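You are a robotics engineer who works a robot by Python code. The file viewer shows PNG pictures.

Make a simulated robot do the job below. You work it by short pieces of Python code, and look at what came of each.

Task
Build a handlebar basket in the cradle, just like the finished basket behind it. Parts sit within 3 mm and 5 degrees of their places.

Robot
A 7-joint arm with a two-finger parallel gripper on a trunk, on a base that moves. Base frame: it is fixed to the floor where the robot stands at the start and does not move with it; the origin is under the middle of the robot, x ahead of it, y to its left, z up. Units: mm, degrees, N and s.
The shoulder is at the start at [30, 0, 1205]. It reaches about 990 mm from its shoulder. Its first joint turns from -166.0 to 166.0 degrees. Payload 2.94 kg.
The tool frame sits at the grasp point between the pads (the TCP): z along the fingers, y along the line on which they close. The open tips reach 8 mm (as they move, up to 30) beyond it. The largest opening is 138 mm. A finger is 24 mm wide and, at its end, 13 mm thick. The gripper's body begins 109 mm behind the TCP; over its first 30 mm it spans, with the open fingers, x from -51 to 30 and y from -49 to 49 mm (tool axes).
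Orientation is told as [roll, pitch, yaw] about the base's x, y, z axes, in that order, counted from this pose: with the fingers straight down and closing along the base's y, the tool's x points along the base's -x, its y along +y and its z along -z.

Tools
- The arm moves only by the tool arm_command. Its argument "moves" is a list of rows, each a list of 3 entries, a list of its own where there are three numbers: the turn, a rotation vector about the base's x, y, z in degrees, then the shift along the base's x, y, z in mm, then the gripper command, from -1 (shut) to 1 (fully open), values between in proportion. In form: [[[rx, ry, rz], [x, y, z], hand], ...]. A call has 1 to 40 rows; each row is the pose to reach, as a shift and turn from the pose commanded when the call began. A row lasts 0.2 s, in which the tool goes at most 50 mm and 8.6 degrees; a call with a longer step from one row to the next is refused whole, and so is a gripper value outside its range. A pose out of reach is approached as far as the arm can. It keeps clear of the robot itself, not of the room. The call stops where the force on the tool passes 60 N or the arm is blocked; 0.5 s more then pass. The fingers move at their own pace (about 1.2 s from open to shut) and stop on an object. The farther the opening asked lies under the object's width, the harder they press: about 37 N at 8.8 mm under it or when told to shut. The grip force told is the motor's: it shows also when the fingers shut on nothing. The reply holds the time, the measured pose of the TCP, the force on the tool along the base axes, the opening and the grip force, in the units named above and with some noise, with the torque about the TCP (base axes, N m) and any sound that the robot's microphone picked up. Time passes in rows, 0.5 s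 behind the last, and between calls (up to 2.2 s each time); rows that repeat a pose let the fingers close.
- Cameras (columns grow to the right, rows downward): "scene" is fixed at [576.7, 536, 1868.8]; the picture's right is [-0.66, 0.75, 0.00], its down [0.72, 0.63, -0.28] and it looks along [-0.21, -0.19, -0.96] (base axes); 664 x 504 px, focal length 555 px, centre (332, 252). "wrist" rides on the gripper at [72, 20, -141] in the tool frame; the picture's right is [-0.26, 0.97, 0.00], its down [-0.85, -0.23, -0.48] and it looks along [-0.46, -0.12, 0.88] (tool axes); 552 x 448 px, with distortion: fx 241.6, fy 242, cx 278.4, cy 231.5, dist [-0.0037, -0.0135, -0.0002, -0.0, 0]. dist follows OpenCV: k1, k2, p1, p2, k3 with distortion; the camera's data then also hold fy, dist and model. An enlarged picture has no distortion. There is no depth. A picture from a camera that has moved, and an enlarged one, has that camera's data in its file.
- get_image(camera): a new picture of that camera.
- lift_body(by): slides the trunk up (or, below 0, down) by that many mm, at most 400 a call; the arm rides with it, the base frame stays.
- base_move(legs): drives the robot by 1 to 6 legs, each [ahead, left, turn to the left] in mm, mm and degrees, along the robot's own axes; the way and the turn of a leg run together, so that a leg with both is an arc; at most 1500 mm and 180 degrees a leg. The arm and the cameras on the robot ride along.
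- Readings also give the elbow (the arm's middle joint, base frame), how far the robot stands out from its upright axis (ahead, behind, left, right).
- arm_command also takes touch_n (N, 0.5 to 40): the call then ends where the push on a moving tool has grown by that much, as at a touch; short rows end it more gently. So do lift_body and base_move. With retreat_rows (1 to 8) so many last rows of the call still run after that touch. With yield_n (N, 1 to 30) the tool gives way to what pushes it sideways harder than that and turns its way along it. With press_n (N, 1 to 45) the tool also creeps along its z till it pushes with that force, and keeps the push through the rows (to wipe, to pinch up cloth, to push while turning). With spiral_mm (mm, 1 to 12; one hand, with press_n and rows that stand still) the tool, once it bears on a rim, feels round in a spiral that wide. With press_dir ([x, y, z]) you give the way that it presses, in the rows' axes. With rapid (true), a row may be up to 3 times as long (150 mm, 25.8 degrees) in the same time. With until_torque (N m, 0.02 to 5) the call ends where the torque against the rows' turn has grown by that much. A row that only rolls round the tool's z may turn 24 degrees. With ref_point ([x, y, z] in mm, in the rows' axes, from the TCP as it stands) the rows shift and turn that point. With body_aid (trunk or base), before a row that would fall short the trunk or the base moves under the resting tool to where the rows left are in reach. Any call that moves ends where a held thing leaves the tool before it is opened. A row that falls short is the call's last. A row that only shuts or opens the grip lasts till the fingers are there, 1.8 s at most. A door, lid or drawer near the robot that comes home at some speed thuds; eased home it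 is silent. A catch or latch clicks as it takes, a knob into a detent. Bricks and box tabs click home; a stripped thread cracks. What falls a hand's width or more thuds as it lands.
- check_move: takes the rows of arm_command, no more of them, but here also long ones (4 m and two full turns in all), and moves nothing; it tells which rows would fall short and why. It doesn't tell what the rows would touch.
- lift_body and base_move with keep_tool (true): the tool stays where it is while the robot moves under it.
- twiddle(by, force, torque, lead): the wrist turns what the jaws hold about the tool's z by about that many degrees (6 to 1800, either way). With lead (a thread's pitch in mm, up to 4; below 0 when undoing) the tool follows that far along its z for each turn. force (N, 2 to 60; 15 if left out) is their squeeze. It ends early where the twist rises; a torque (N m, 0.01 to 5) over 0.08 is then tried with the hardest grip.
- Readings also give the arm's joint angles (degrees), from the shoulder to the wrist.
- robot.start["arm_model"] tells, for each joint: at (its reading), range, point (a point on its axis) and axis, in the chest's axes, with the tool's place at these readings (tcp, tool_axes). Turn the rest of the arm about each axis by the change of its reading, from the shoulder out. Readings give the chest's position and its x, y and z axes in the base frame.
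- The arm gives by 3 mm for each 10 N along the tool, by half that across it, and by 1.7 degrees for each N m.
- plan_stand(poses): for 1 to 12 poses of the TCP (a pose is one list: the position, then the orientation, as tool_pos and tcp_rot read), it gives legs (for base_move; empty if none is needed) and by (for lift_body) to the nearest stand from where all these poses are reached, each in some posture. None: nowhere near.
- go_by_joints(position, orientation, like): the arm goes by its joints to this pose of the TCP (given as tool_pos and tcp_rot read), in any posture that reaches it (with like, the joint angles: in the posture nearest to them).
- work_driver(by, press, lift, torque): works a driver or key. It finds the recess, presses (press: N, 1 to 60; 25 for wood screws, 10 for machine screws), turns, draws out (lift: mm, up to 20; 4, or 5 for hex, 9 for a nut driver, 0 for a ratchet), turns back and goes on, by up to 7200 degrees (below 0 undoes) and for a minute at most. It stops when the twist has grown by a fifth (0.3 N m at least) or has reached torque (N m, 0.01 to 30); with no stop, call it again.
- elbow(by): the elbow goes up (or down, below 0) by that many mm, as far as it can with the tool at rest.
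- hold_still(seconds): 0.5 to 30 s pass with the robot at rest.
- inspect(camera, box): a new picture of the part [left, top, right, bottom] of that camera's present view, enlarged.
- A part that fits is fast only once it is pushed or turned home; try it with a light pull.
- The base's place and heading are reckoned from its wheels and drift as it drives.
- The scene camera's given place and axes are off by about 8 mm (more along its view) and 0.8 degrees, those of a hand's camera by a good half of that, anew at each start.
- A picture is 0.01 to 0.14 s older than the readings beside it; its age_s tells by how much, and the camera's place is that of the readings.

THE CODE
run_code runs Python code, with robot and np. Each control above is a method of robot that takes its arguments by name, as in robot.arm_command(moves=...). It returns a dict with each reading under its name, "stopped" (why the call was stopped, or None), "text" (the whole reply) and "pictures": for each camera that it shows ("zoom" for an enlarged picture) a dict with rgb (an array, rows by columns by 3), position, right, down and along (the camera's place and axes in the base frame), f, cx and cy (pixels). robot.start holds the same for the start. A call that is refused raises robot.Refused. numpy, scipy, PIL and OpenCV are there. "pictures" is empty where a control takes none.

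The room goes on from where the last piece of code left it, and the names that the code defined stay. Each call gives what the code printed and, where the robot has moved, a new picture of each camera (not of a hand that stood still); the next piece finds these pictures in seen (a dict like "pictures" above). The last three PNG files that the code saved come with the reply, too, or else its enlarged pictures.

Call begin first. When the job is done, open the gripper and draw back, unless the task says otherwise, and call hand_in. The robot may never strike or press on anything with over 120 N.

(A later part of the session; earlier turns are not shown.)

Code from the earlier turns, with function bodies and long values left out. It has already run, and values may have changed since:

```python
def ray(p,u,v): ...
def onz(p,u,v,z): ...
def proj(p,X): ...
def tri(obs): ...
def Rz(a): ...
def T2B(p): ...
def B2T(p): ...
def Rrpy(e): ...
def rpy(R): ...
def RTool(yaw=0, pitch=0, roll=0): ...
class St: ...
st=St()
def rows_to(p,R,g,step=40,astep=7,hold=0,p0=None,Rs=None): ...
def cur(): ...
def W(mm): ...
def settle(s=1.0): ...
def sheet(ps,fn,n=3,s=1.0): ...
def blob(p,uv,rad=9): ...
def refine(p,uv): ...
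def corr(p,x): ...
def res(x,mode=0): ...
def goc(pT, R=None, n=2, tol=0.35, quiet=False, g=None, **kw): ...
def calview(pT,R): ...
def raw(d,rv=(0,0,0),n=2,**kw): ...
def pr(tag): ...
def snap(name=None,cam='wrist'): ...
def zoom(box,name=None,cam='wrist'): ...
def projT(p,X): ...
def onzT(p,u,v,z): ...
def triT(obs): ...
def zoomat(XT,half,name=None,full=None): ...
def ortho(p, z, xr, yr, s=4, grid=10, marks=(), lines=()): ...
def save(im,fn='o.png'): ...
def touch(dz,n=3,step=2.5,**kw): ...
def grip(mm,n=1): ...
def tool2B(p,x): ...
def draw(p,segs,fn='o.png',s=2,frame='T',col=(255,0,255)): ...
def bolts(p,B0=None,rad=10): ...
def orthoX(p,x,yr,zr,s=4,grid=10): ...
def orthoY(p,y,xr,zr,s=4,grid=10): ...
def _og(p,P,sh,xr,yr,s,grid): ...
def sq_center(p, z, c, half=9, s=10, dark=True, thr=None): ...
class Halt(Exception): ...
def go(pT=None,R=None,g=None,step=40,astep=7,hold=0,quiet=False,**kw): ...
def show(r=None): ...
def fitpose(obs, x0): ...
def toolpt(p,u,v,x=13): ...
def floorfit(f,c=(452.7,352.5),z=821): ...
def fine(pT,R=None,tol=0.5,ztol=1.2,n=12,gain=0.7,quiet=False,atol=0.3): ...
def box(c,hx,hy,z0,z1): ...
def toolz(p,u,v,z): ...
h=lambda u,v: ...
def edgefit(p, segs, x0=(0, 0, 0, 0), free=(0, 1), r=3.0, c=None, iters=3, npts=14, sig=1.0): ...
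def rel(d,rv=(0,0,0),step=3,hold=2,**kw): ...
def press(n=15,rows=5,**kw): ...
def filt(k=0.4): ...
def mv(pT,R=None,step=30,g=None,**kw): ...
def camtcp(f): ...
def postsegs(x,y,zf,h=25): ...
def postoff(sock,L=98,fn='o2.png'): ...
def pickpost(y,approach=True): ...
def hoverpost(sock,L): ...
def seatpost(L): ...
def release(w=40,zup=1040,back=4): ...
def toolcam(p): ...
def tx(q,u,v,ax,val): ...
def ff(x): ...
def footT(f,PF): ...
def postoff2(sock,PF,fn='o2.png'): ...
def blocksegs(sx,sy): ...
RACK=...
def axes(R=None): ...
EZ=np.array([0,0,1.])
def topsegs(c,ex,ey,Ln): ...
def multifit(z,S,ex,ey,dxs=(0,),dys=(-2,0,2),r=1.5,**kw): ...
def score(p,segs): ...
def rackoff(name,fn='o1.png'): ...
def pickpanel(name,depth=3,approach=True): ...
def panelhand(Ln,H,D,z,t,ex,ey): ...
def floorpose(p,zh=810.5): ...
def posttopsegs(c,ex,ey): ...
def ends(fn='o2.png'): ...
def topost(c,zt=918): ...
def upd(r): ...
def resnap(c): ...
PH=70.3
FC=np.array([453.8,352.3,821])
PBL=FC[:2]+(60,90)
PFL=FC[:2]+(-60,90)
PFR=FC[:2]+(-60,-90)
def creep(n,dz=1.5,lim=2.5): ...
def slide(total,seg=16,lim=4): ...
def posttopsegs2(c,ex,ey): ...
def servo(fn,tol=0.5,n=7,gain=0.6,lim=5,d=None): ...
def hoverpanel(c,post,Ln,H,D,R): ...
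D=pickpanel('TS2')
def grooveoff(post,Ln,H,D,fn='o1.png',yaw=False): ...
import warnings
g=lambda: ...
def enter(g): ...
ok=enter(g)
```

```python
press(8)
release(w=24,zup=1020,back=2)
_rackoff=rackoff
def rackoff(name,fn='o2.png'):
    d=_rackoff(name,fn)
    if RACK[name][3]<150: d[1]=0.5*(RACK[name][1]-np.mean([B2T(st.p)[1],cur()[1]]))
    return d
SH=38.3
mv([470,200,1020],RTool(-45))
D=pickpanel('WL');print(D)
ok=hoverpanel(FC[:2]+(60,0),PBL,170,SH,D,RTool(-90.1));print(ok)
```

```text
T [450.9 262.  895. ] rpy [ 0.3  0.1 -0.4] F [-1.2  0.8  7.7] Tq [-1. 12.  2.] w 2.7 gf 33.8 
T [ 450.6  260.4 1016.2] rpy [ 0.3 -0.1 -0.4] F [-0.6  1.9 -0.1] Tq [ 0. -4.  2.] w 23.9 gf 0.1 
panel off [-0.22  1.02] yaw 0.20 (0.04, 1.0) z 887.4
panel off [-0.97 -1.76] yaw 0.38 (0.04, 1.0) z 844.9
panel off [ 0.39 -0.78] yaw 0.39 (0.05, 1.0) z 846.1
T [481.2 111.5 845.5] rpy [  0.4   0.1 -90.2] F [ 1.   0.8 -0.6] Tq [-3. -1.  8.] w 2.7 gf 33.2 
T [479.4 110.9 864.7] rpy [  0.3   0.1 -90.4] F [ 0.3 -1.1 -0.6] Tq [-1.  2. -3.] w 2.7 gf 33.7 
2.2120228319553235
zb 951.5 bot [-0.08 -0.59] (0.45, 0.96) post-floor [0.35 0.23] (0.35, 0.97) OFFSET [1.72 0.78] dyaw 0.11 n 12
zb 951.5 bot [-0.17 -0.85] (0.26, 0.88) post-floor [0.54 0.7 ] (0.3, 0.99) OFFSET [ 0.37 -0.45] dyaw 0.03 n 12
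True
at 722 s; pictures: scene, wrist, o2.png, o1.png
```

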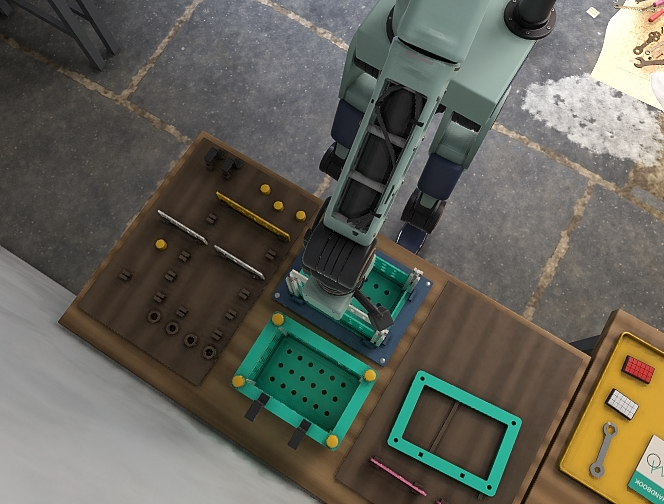

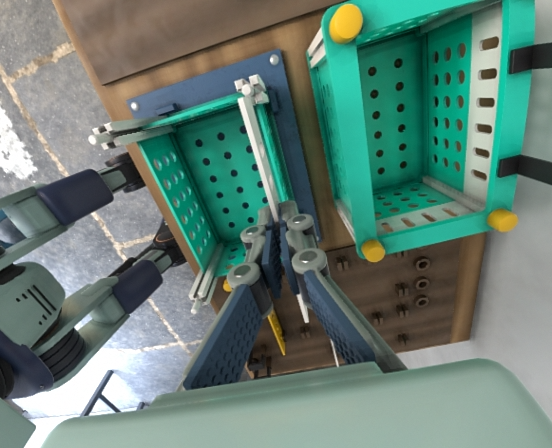

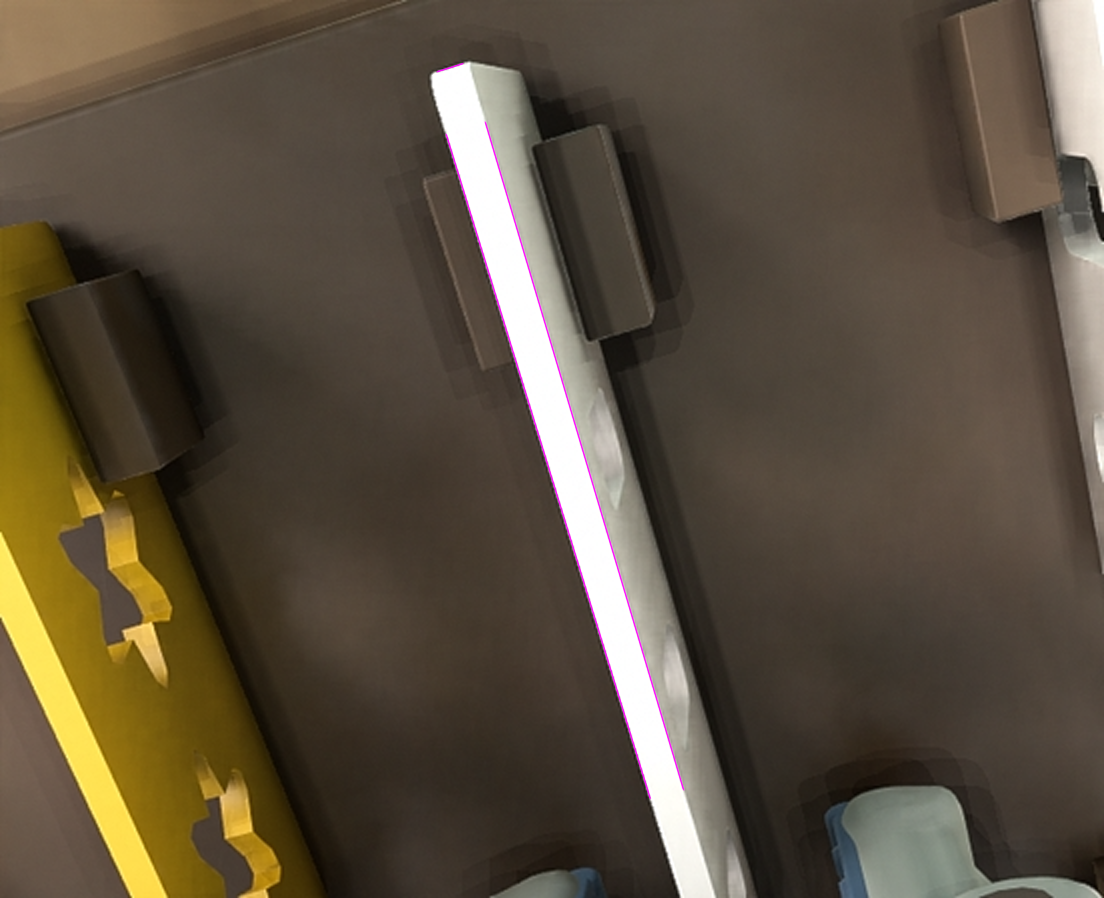

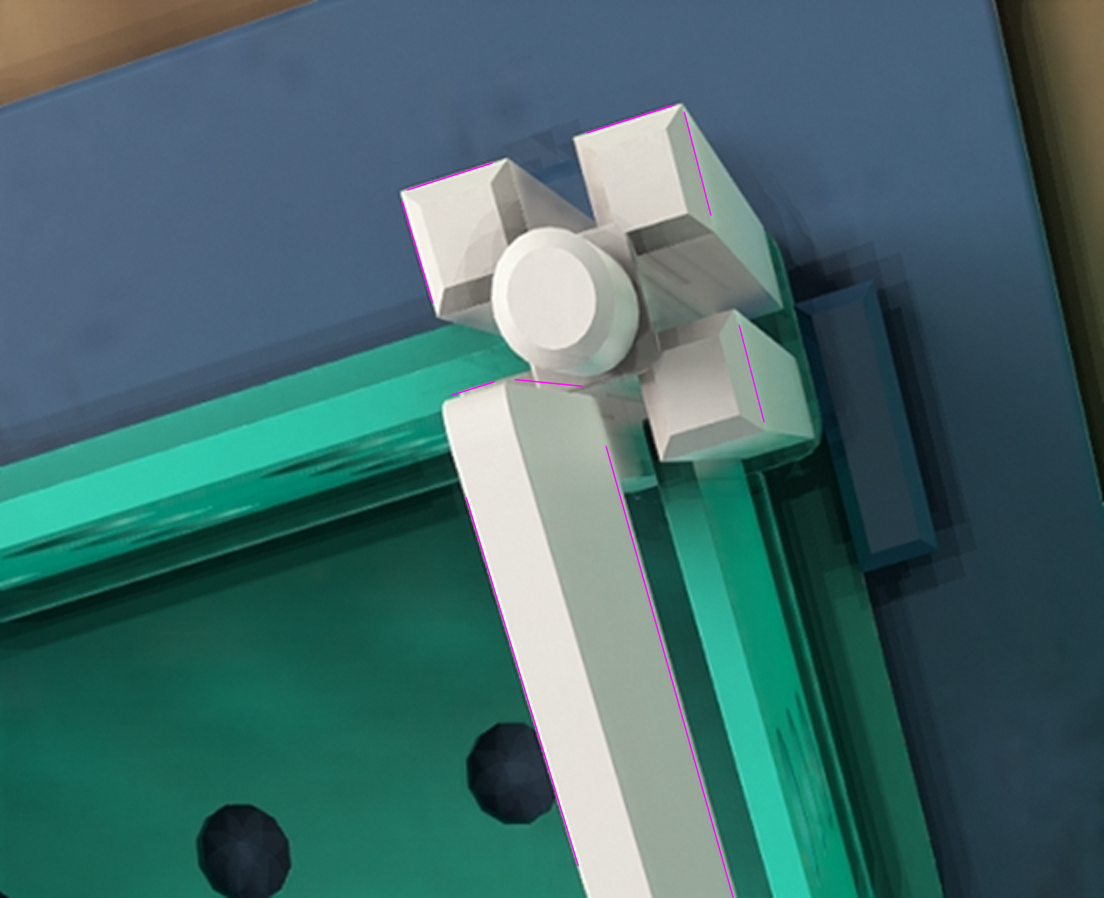

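```python
g=lambda:grooveoff(PBL,170,SH,D)
ok=enter(g)
if ok:
    hit=slide(st.zb-891+6)
    f=snap();print('top',camtcp(f)[2]-D,B2T(st.p)[2]-D);ends()
```

```text
zb 947.1 bot [-0.19 -0.29] (0.23, 0.86) post-floor [0.81 1.16] (0.18, 0.97) OFFSET [0.89 0.04] dyaw 0.02 n 12
zb 946.5 bot [-0.22 -0.29] (0.28, 0.91) post-floor [1.24 1.35] (0.22, 0.97) OFFSET [ 1.01 -0.09] dyaw 0.18 n 12
zb 946.8 bot [-0.09 -0.67] (0.28, 0.86) post-floor [0.98 0.97] (0.3, 0.97) OFFSET [ 0.39 -0.51] dyaw 0.09 n 13
zb 939.9 bot [-0.17 -0.97] (0.38, 0.96) post-floor [0.69 0.84] (0.23, 0.99) OFFSET [-0.83  0.81] dyaw 0.07 n 17
zb 939.6 bot [-0.1  -0.22] (0.25, 0.96) post-floor [0.62 0.81] (0.21, 0.99) OFFSET [-0.19 -0.26] dyaw 0.14 n 17
zb 934.3 bot [-0.24 -0.91] (0.38, 0.96) post-floor [0.83 0.85] (0.15, 0.99) OFFSET [0.32 0.76] dyaw 0.19 n 15
zb 933.8 bot [-0.16 -0.84] (0.27, 0.98) post-floor [0.63 0.65] (0.16, 0.99) OFFSET [ 0.19 -0.58] dyaw 0.09 n 15
971.1 F [-0.05 -0.17 -0.58] Tq [1. 2. 1.] yaw -90.4 
968.8 F [-0.08 -0.34  0.02] Tq [-2.  1.  1.] yaw -90.4 
966.8 F [-0.29  0.01  0.19] Tq [-1.  2. -2.] yaw -90.4 
966.1 F [ 0.07  0.08 -0.23] Tq [-2. -2.  1.] yaw -90.4 
962.6 F [ 0.09 -0.17 -0.3 ] Tq [-2.  3. -1.] yaw -90.4 
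zb 920.8 bot [-0.12 -0.93] (0.49, 0.96) post-floor [0.6  0.52] (0.35, 1.0) OFFSET [0.33 0.21] dyaw 0.21 n 15
946.2 F [ 0.25  0.05 -0.31] Tq [-1.  3. -1.] 
930.3 F [ 0.25  0.16 -0.16] Tq [ 1. -0.  0.] 
929.8 F [ 0.08 -0.72  1.2 ] Tq [3. 1. 2.] STOP
top 927.6849086075982 927.5879771680446
at 744 s; pictures: scene, wrist, o1.png, o2.png
```

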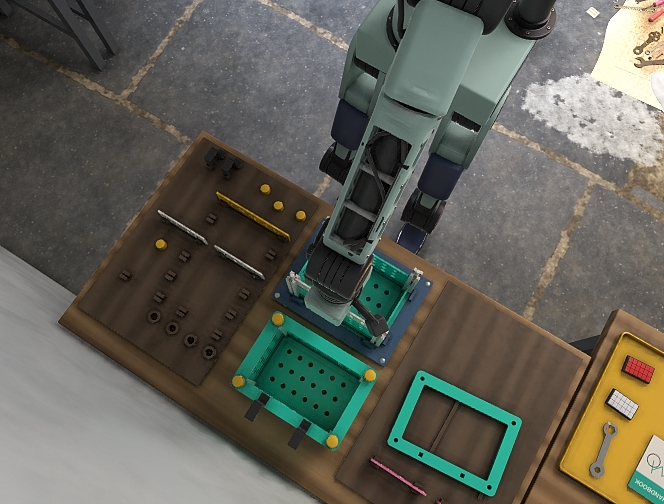

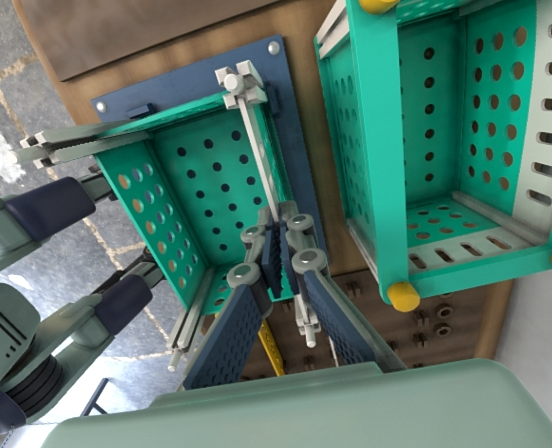

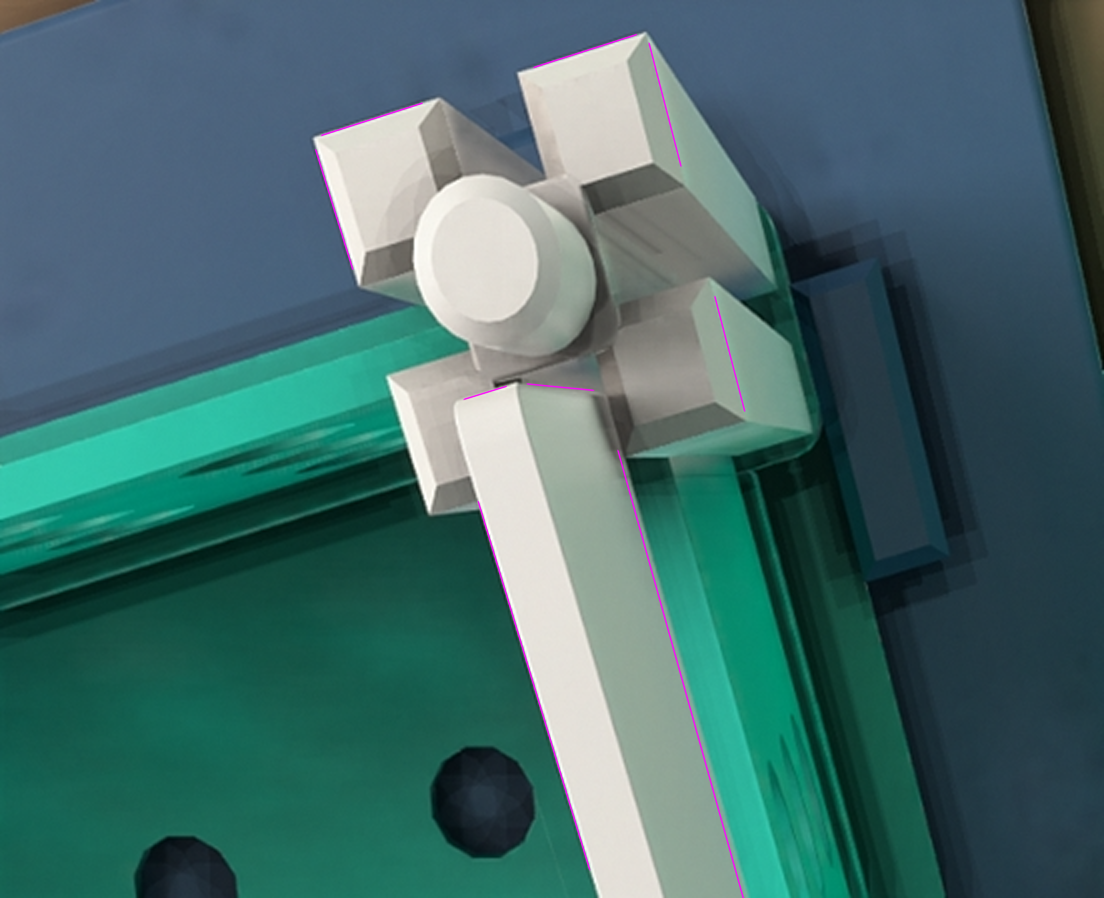

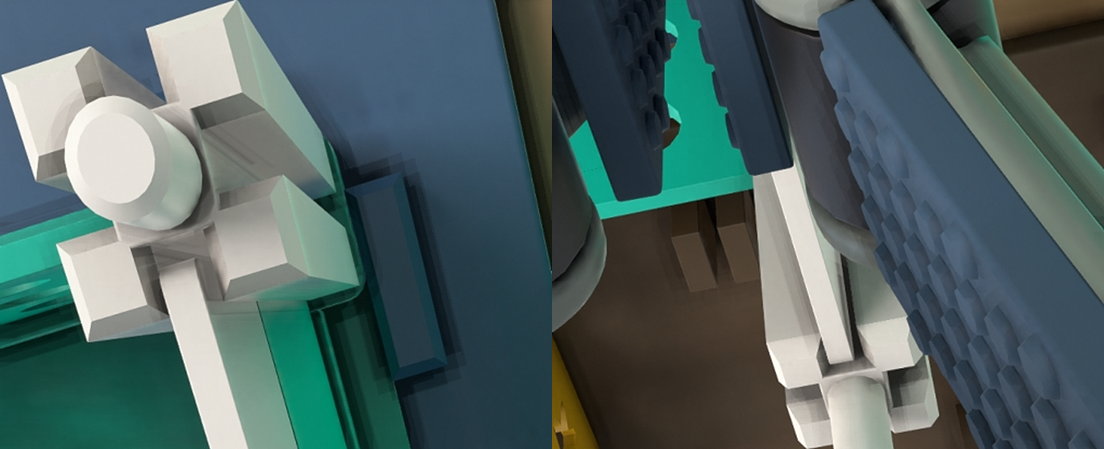

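```python
press(6)
release(w=24,zup=1020,back=1.5)
mv([450,200,1020],RTool(-90))
D=pickpanel('Y');print(D)
ok=hoverpanel(FC[:2]+(-60,0),PFL,170,SH,D,RTool(-90.1));print(ok)
```

```text
T [515.1 354.5 929.8] rpy [  0.4   0.1 -90.4] F [-1.4  0.3  5.5] Tq [0. 1. 0.] w 2.7 gf 34.2 
T [ 512.5  355.7 1019.8] rpy [  0.3   0.1 -90.3] F [0.2 0.2 0.5] Tq [-1.  1.  0.] w 24.0 gf 0.0 
panel off [-0.34 -0.13] yaw 0.44 (0.14, 1.0) z 889.8
panel off [-1.58 -0.07] yaw 0.43 (0.21, 1.0) z 846.5
panel off [0.49 0.29] yaw 0.20 (0.23, 1.0) z 847.2
T [434.7 110.4 845.3] rpy [  0.3   0.  -90.1] F [ 1.6 -0.4  0.2] Tq [0. 0. 2.] w 2.8 gf 33.7 
T [433.7 111.7 866.9] rpy [  0.2   0.2 -90.5] F [-0.6  0.3 -0.1] Tq [4. 1. 1.] w 2.8 gf 33.1 
3.1600203250524146
zb 953.6 bot [ 0.42 -0.43] (0.29, 0.98) post-floor [0.85 0.26] (0.63, 0.89) OFFSET [-0.12  1.99] dyaw 0.43 n 18
zb 953.0 bot [ 0.44 -0.25] (0.27, 0.98) post-floor [0.6  0.25] (0.81, 0.97) OFFSET [1.5  1.25] dyaw -0.39 n 18
zb 953.6 bot [ 0.38 -0.22] (0.43, 0.98) post-floor [0.58 0.49] (0.82, 0.99) OFFSET [-0.44  0.23] dyaw -0.17 n 18
True
at 768 s; pictures: scene, wrist, o2.png, o1.png
```

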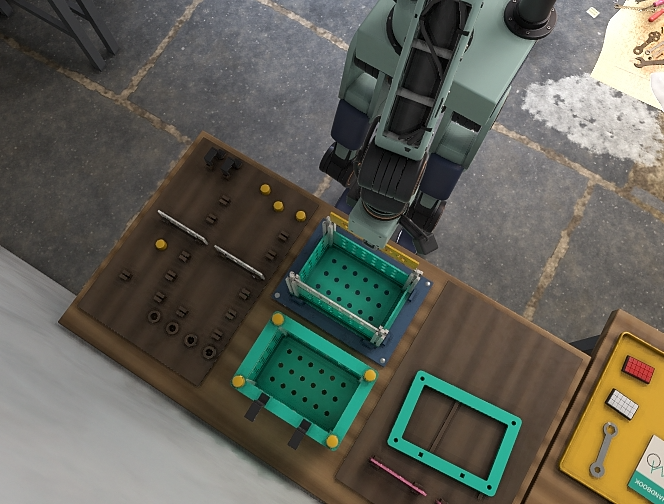

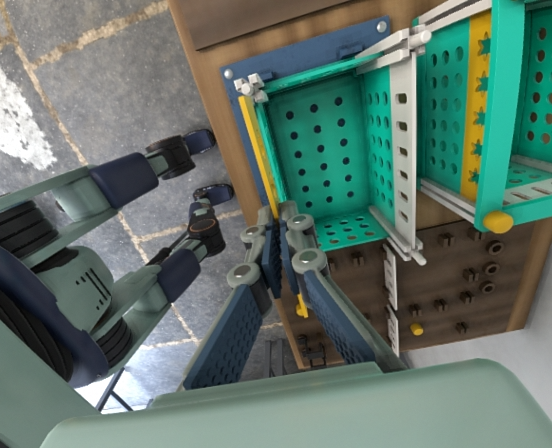

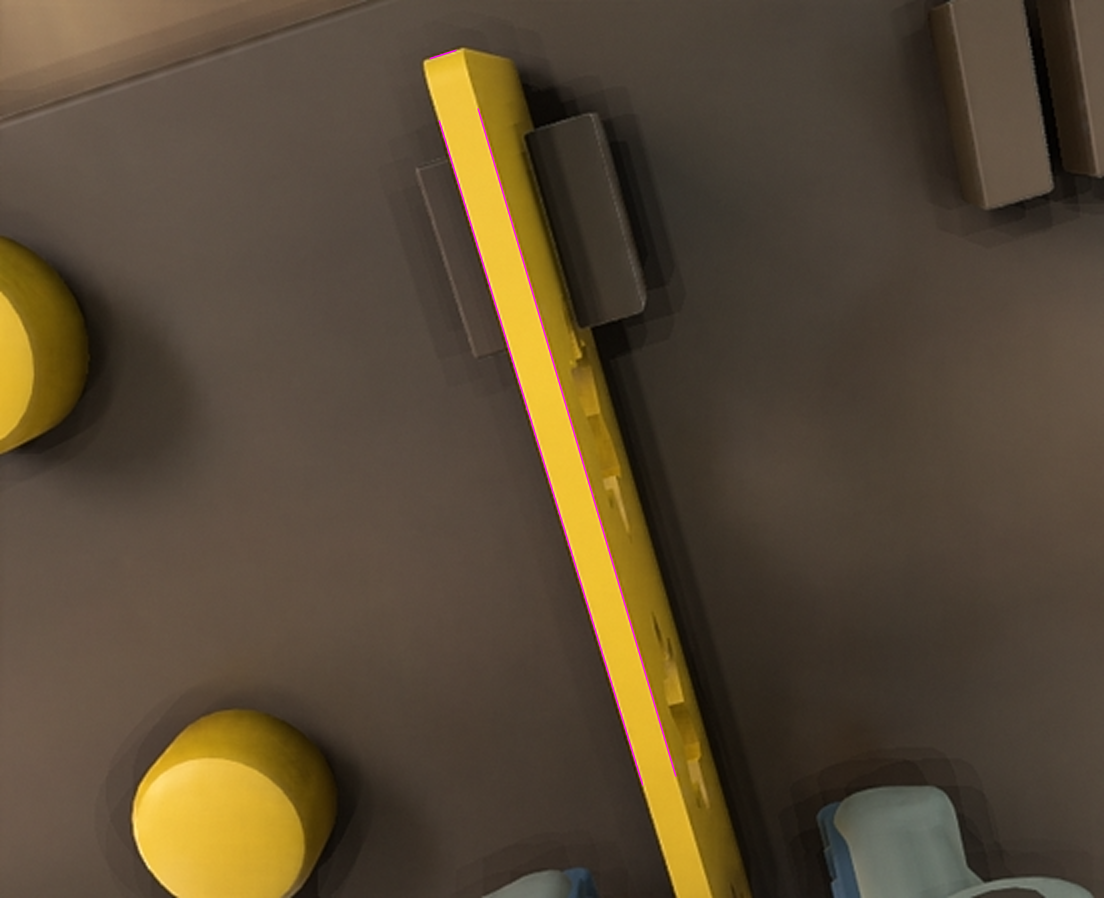

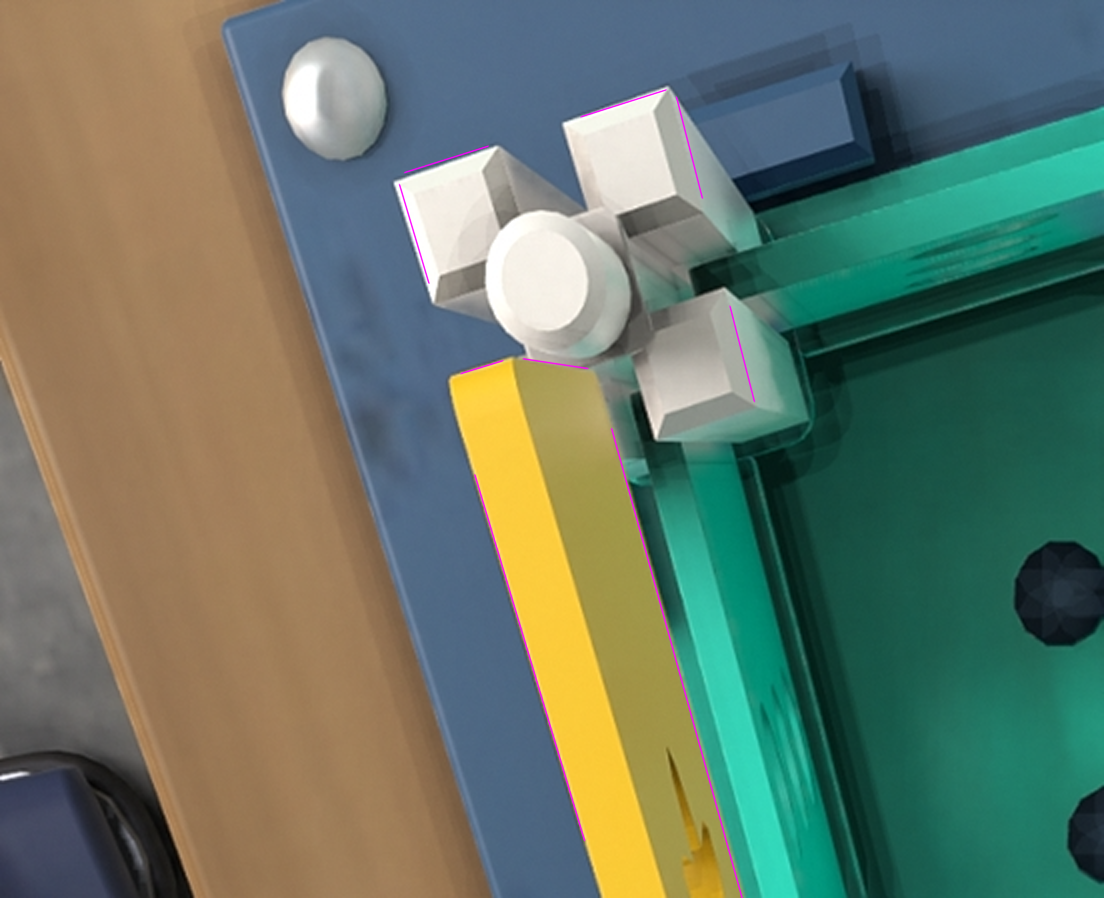

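```python
g=lambda:grooveoff(PFL,170,SH,D)
ok=enter(g)
if ok:
    hit=slide(st.zb-891+6)
    f=snap();print('top',camtcp(f)[2]-D,B2T(st.p)[2]-D);ends()
```

```text
zb 945.9 bot [ 0.32 -0.21] (0.33, 0.98) post-floor [0.54 0.13] (0.82, 0.96) OFFSET [-0.2  -0.32] dyaw -0.26 n 18
zb 941.3 bot [ 0.34 -0.17] (0.3, 0.98) post-floor [0.57 0.48] (0.81, 0.99) OFFSET [-0.1   0.26] dyaw -0.22 n 18
zb 933.7 bot [ 0.35 -0.28] (0.3, 0.96) post-floor [0.65 0.31] (0.92, 0.96) OFFSET [0.97 0.42] dyaw -0.26 n 18
zb 934.3 bot [ 0.46 -0.47] (0.28, 0.98) post-floor [0.45 0.8 ] (1.0, 0.97) OFFSET [-0.28  0.35] dyaw -0.27 n 18
975.0 F [-0.15  0.12 -0.33] Tq [ 0.  0. -1.] yaw -89.8 
  ## t=776.4 heard: snap
973.2 F [-0.27 -0.36  1.5 ] Tq [-10.   2.   1.] yaw -89.8 STOP
zb 931.6 bot [ 0.02 -0.05] (0.24, 0.98) post-floor [0.64 0.2 ] (0.8, 0.94) OFFSET [-1.57  0.95] dyaw -0.23 n 18
at 776 s; pictures: scene, wrist, o1.png
```

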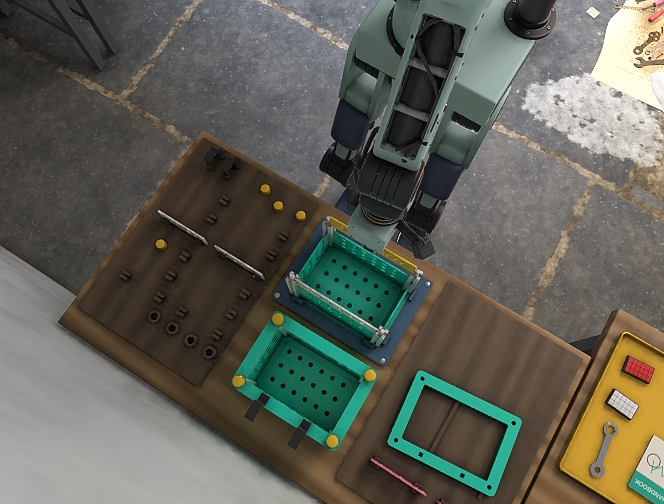

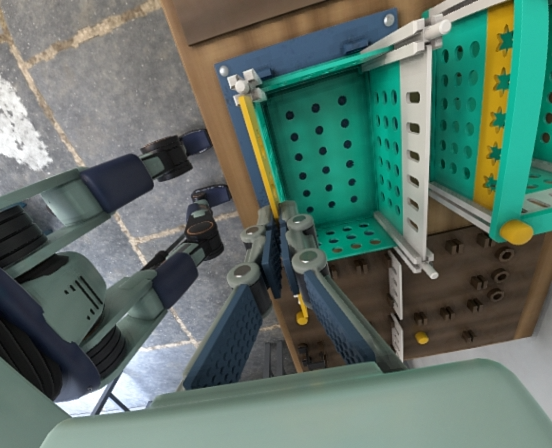

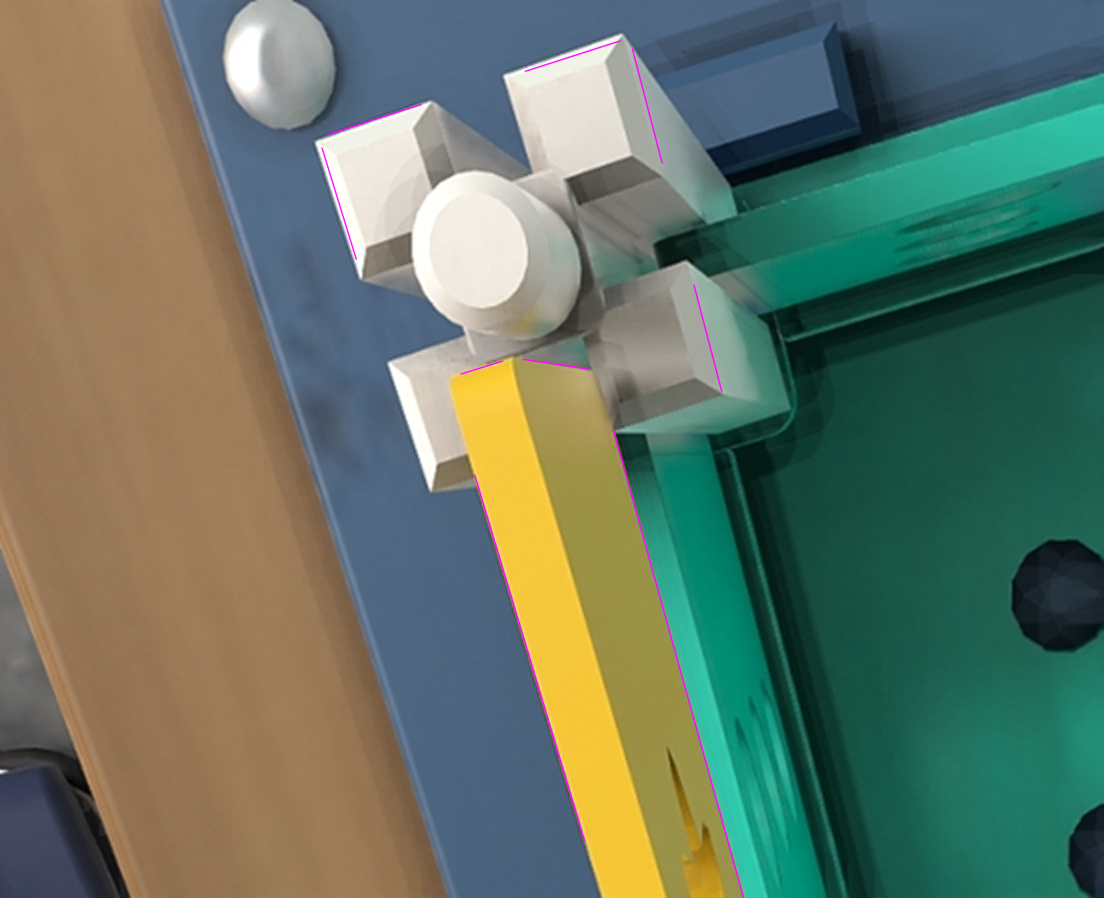

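```python
def enter2(g,tries=5,target=921):
    for k in range(tries):
        servo(g,tol=0.6,n=5,gain=.55,lim=3.5)
        ok=True
        while ok and st.zb>target:
            ok=creep(1,dz=2.5);d=g()
            if ok and st.zb>929 and np.linalg.norm(d)>0.9: rel([.5*d[0],.5*d[1],0])
        if ok: return True
        rel([0,0,2])
    return False
rel([0,0,2])
ok=enter2(g)
if ok:
    hit=slide(st.zb-891+6)
    f=snap();print('top',camtcp(f)[2]-D,B2T(st.p)[2]-D);ends()
```

```text
zb 934.3 bot [ 0.25 -0.12] (0.26, 0.98) post-floor [0.53 0.49] (0.87, 0.96) OFFSET [-1.3   0.47] dyaw -0.29 n 18
zb 934.1 bot [ 0.21 -0.17] (0.26, 0.98) post-floor [0.47 0.61] (0.84, 0.97) OFFSET [-1.33  0.61] dyaw -0.31 n 18
zb 934.2 bot [0.15 0.24] (0.45, 0.98) post-floor [0.6  0.29] (0.8, 0.99) OFFSET [ 0.65 -0.08] dyaw -0.33 n 18
zb 934.2 bot [0.14 0.22] (0.32, 0.98) post-floor [0.63 0.33] (0.9, 0.99) OFFSET [ 0.51 -0.12] dyaw -0.30 n 18
972.8 F [ 0.12 -0.1  -0.44] Tq [-1. -5. -2.] yaw -89.9 
zb 931.5 bot [ 0.21 -0.03] (0.48, 0.96) post-floor [0.44 0.6 ] (0.93, 0.94) OFFSET [ 0.44 -0.75] dyaw -0.28 n 18
970.7 F [-0.57 -0.03  0.11] Tq [-1.  5. -2.] yaw -89.9 
zb 930.8 bot [ 0.13 -0.07] (0.25, 0.98) post-floor [-0.08  1.21] (1.07, 0.93) OFFSET [-0.34  0.58] dyaw -0.30 n 18
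  ## t=784.0 heard: pop
968.8 F [-0.04 -0.07 -0.55] Tq [-2. -3. -3.] yaw -89.9 
zb 926.9 bot [-0.09 -0.04] (0.25, 0.98) post-floor [0.62 0.37] (0.65, 0.96) OFFSET [-0.83  0.  ] dyaw -0.15 n 18
964.5 F [-0.16  0.2  -0.23] Tq [ 1. -0.  3.] yaw -89.9 
zb 923.2 bot [ 0.33 -0.28] (0.23, 0.95) post-floor [-0.04  0.5 ] (0.69, 0.93) OFFSET [ 0.49 -0.18] dyaw -0.23 n 18
963.6 F [-0.23 -0.13 -0.53] Tq [-1. -2.  2.] yaw -89.9 
zb 921.5 bot [0.53 0.05] (0.27, 0.98) post-floor [0.14 0.57] (0.83, 0.97) OFFSET [ 0.11 -0.09] dyaw -0.15 n 18
961.4 F [ 0.03 -0.05 -0.33] Tq [ 0.  1. -2.] yaw -89.9 
zb 918.7 bot [ 0.19 -0.24] (0.27, 0.98) post-floor [0.32 0.5 ] (0.77, 0.96) OFFSET [ 0.31 -0.1 ] dyaw -0.22 n 18
944.1 F [-0.18  0.15 -0.4 ] Tq [-1. -1. -4.] 
933.1 F [-0.25 -0.26  0.9 ] Tq [-7. -2.  0.] STOP
top 930.5340695883531 929.9399796749476
at 793 s; pictures: scene, wrist, o1.png, o2.png
```

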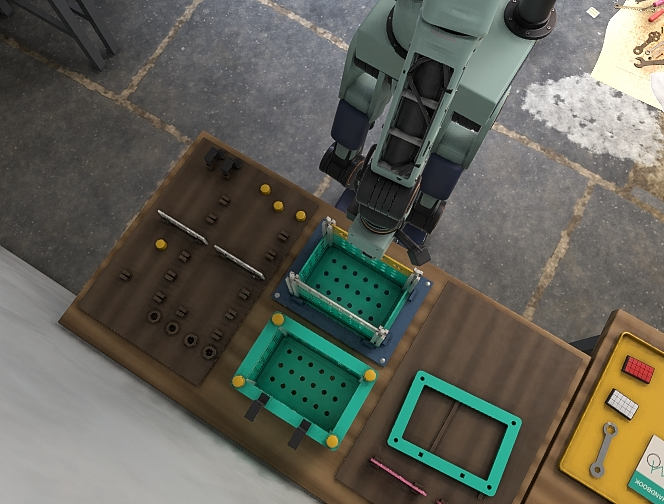

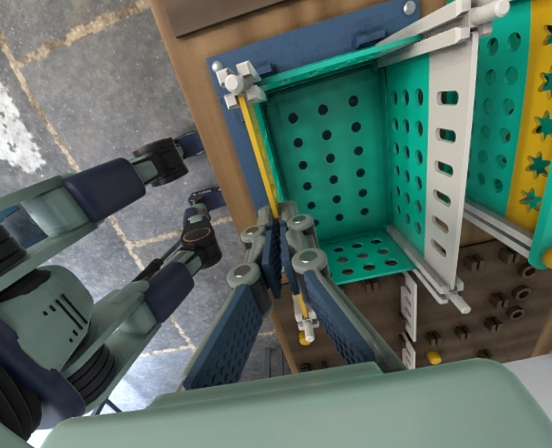

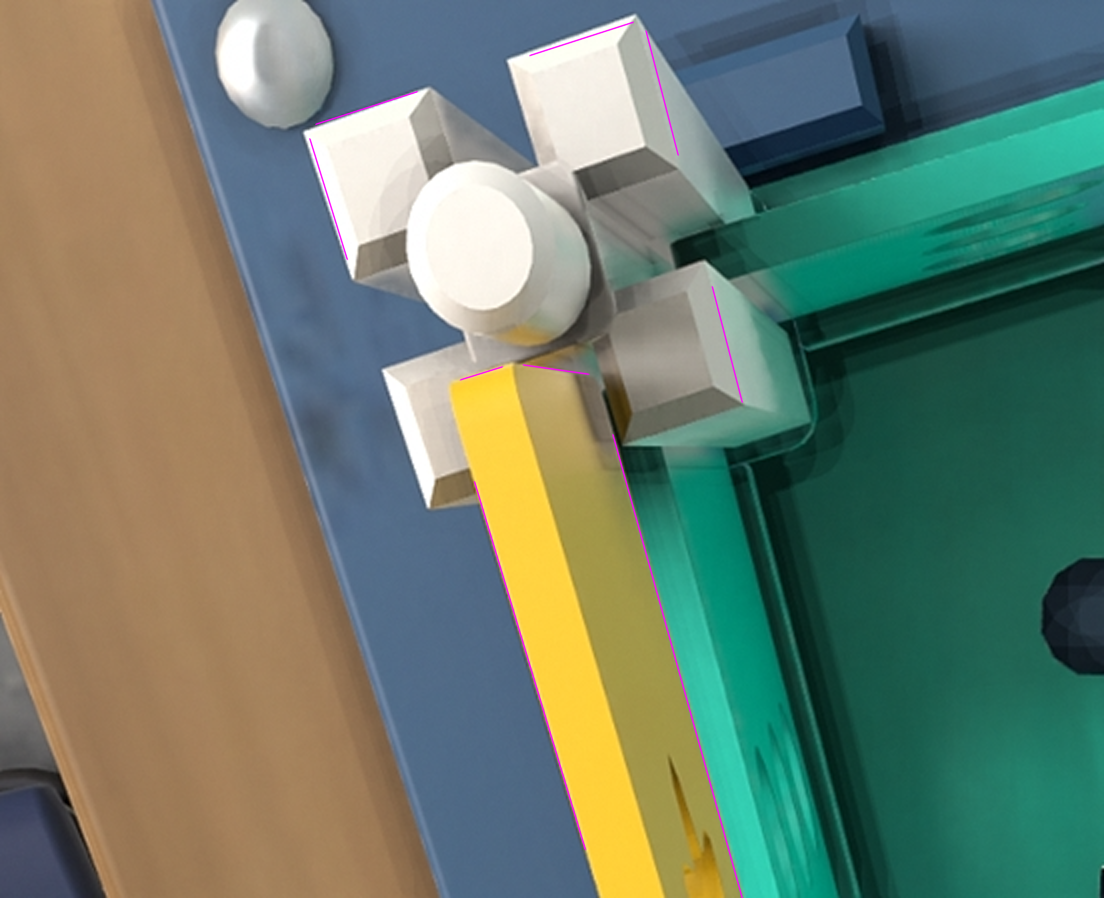

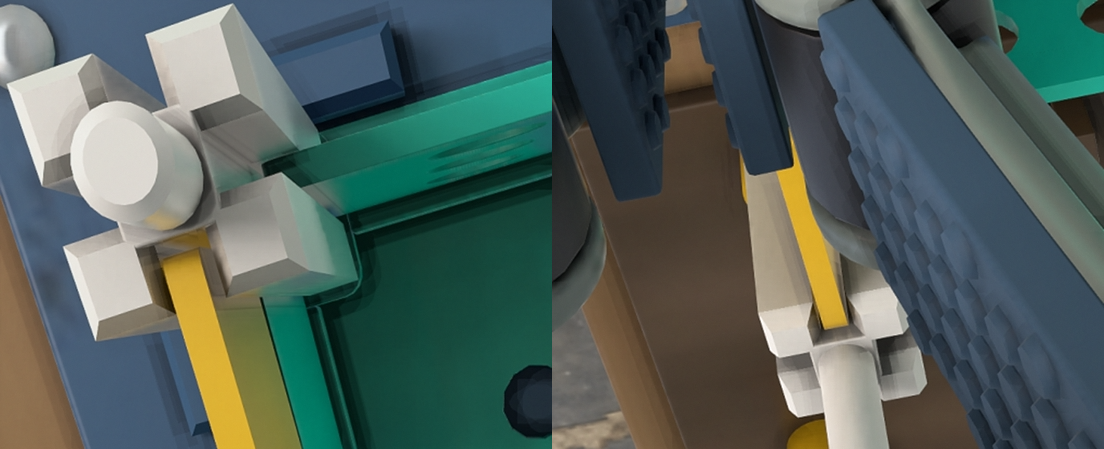

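```python
press(6)
release(w=24,zup=1020,back=1.5)
mv([480,200,1020],RTool(-90))
D=pickpanel('WS1');print(D)
ok=hoverpanel(FC[:2]+(0,90),PFL,110,SH,D,RTool(0));print(ok)
```

```text
T [395.1 354.9 933. ] rpy [  0.2  -0.2 -89.9] F [ 1.2 -0.   5.4] Tq [-13.   0.   1.] w 2.8 gf 34.2 
T [ 394.7  354.5 1019.2] rpy [  0.3   0.  -89.9] F [ 0.8 -0.5 -0.5] Tq [-3. -0.  2.] w 24.0 gf 0.1 
panel off [-0.7   0.51] yaw 0.24 (0.05, 0.83) z 889.1
panel off [0.31 0.41] yaw 0.28 (0.08, 0.95) z 845.6
T [527.  139.7 845.7] rpy [  0.2   0.1 -90.3] F [ 1.1 -0.1 -0.6] Tq [-2. -1.  4.] w 2.5 gf 33.9 
T [526.5 141.2 864.2] rpy [  0.2   0.1 -90.3] F [-0.1  1.1 -1.4] Tq [3. 1. 3.] w 2.5 gf 33.2 
2.2147802632916864
zb 952.8 bot [0.23 0.44] (0.61, 1.0) post-floor [0.14 0.96] (0.29, 0.9) OFFSET [-0.47 -0.33] dyaw 0.22 n 16
True
at 817 s; pictures: scene, wrist, o2.png, o1.png
```

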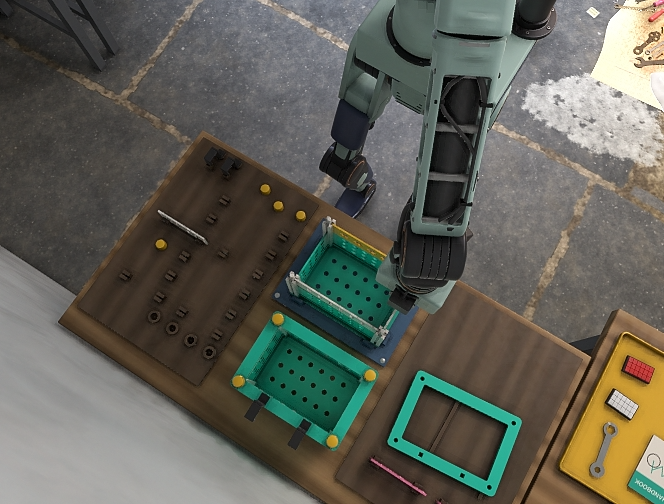

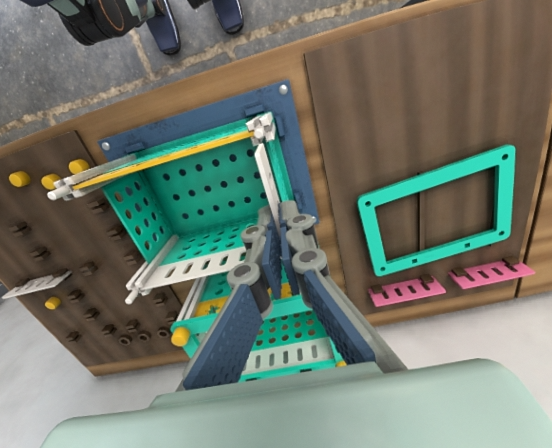

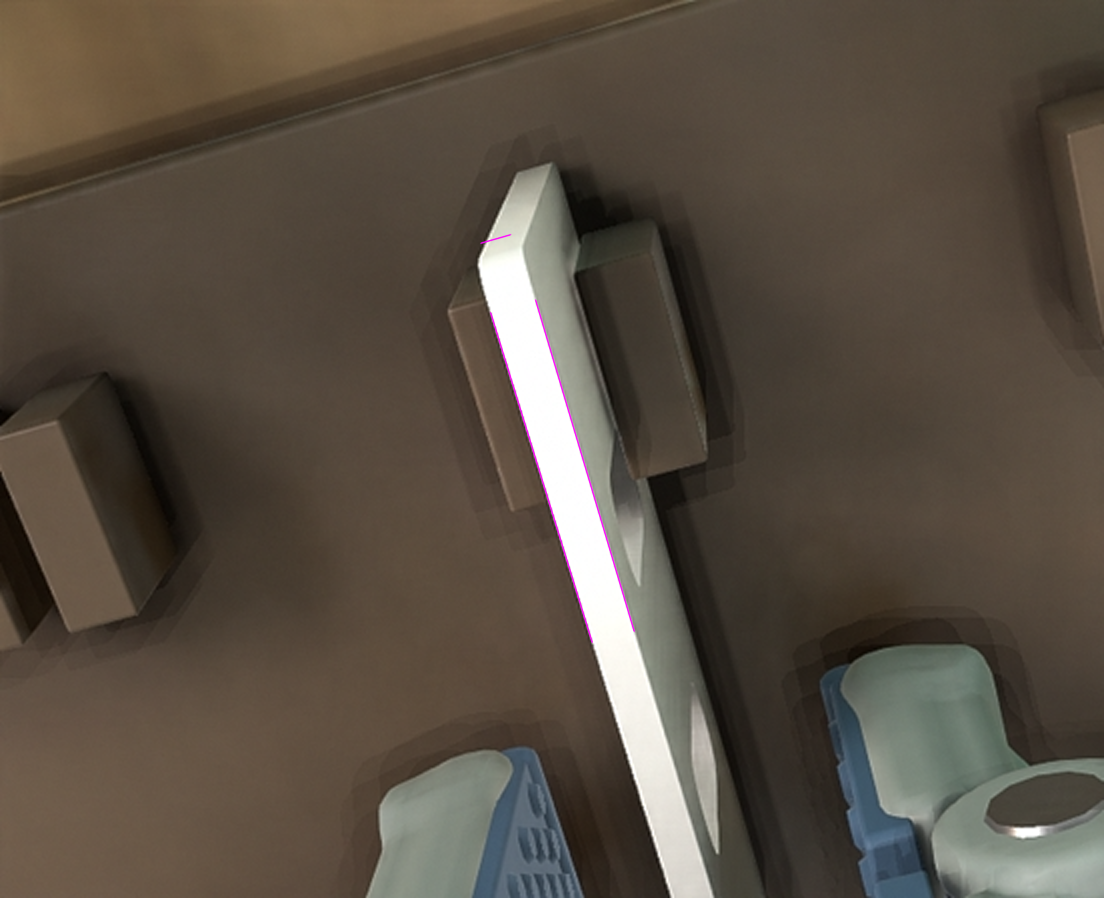

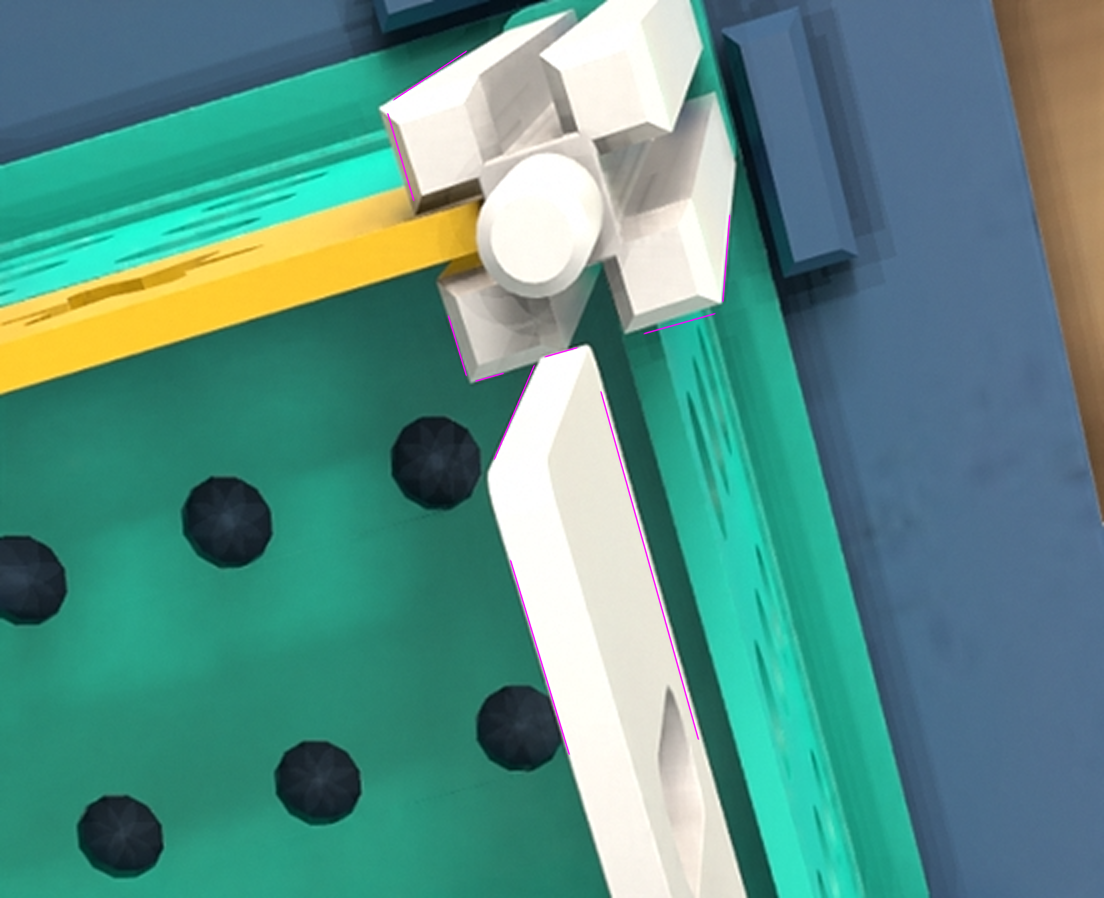

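```python
def insertstrip(post,Ln):
    g=lambda:grooveoff(post,Ln,SH,D)
    st.ih=[np.median(st.ih,0)]*15
    for k in range(3):
        r=rel([0,0,-6],step=1.2,hold=2,touch_n=2.5)
        if r['stopped']: show();g();return False
        if k<2: servo(g,tol=0.8,n=3,gain=.5,lim=3.5)
    if not enter2(g,target=924): return False
    hit=slide(st.zb-891+6)
    f=snap();print('top',camtcp(f)[2]-D,B2T(st.p)[2]-D);z=zoom([200,80,380,380]);save(z['rgb'],'o2.png')
    return hit
ok=insertstrip(PFL,110);print(ok)
```

```text
zb 947.2 bot [0.06 0.59] (0.68, 1.0) post-floor [0.25 0.9 ] (0.37, 0.86) OFFSET [-1.72  0.62] dyaw 0.18 n 16
zb 946.9 bot [0.4 0. ] (0.53, 1.0) post-floor [0.1  1.37] (0.39, 0.94) OFFSET [ 0.24 -0.56] dyaw 0.23 n 16
zb 942.2 bot [0.19 0.7 ] (0.61, 1.0) post-floor [0.16 0.87] (0.29, 0.79) OFFSET [0.3  0.53] dyaw 0.29 n 18
zb 935.4 bot [0.62 0.32] (0.5, 1.0) post-floor [-0.05  1.1 ] (0.47, 0.93) OFFSET [ 0.6  -0.09] dyaw 0.11 n 18
zb 935.5 bot [0.3  0.36] (0.54, 1.0) post-floor [-0.07  1.07] (0.45, 0.92) OFFSET [ 0.22 -0.08] dyaw 0.10 n 18
972.5 F [ 0.2   0.33 -0.18] Tq [0. 2. 2.] yaw -0.4 
zb 933.4 bot [0.04 0.86] (0.66, 1.0) post-floor [0.18 0.85] (0.48, 0.83) OFFSET [-0.53  1.34] dyaw 0.26 n 17
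970.6 F [-0.27 -0.24  0.19] Tq [ 3.  1. -1.] yaw -0.4 
zb 930.3 bot [0.47 0.41] (0.52, 1.0) post-floor [0.12 0.96] (0.27, 0.85) OFFSET [-0.42 -0.55] dyaw 0.16 n 18
968.6 F [-0.13  0.01  0.1 ] Tq [-2.  1.  0.] yaw -0.4 
zb 927.0 bot [0.62 0.45] (0.5, 0.98) post-floor [-0.16  0.77] (0.33, 0.85) OFFSET [0.48 0.14] dyaw 0.17 n 18
965.7 F [ 0.32 -0.68  0.13] Tq [-0. -2. -1.] yaw -0.4 
zb 925.5 bot [0.37 0.45] (0.52, 0.93) post-floor [-0.1   2.01] (0.65, 0.93) OFFSET [ 0.5  -0.42] dyaw 0.22 n 18
965.0 F [ 0.17 -0.01 -0.05] Tq [ 1.  3. -2.] yaw -0.4 
zb 922.6 bot [0.22 0.53] (0.52, 0.91) post-floor [0.21 0.83] (0.39, 0.89) OFFSET [0.31 0.41] dyaw 0.11 n 17
945.4 F [-0.13  0.01 -0.37] Tq [ 1. -0.  2.] 
930.4 F [ 0.2  -0.22 -0.13] Tq [ 1. -2. -1.] 
930.1 F [-0.54 -0.21  1.  ] Tq [-3. -8.  3.] STOP
top 927.5164725678396 927.8852197367083
True
at 838 s; pictures: scene, wrist, o1.png, o2.png
```

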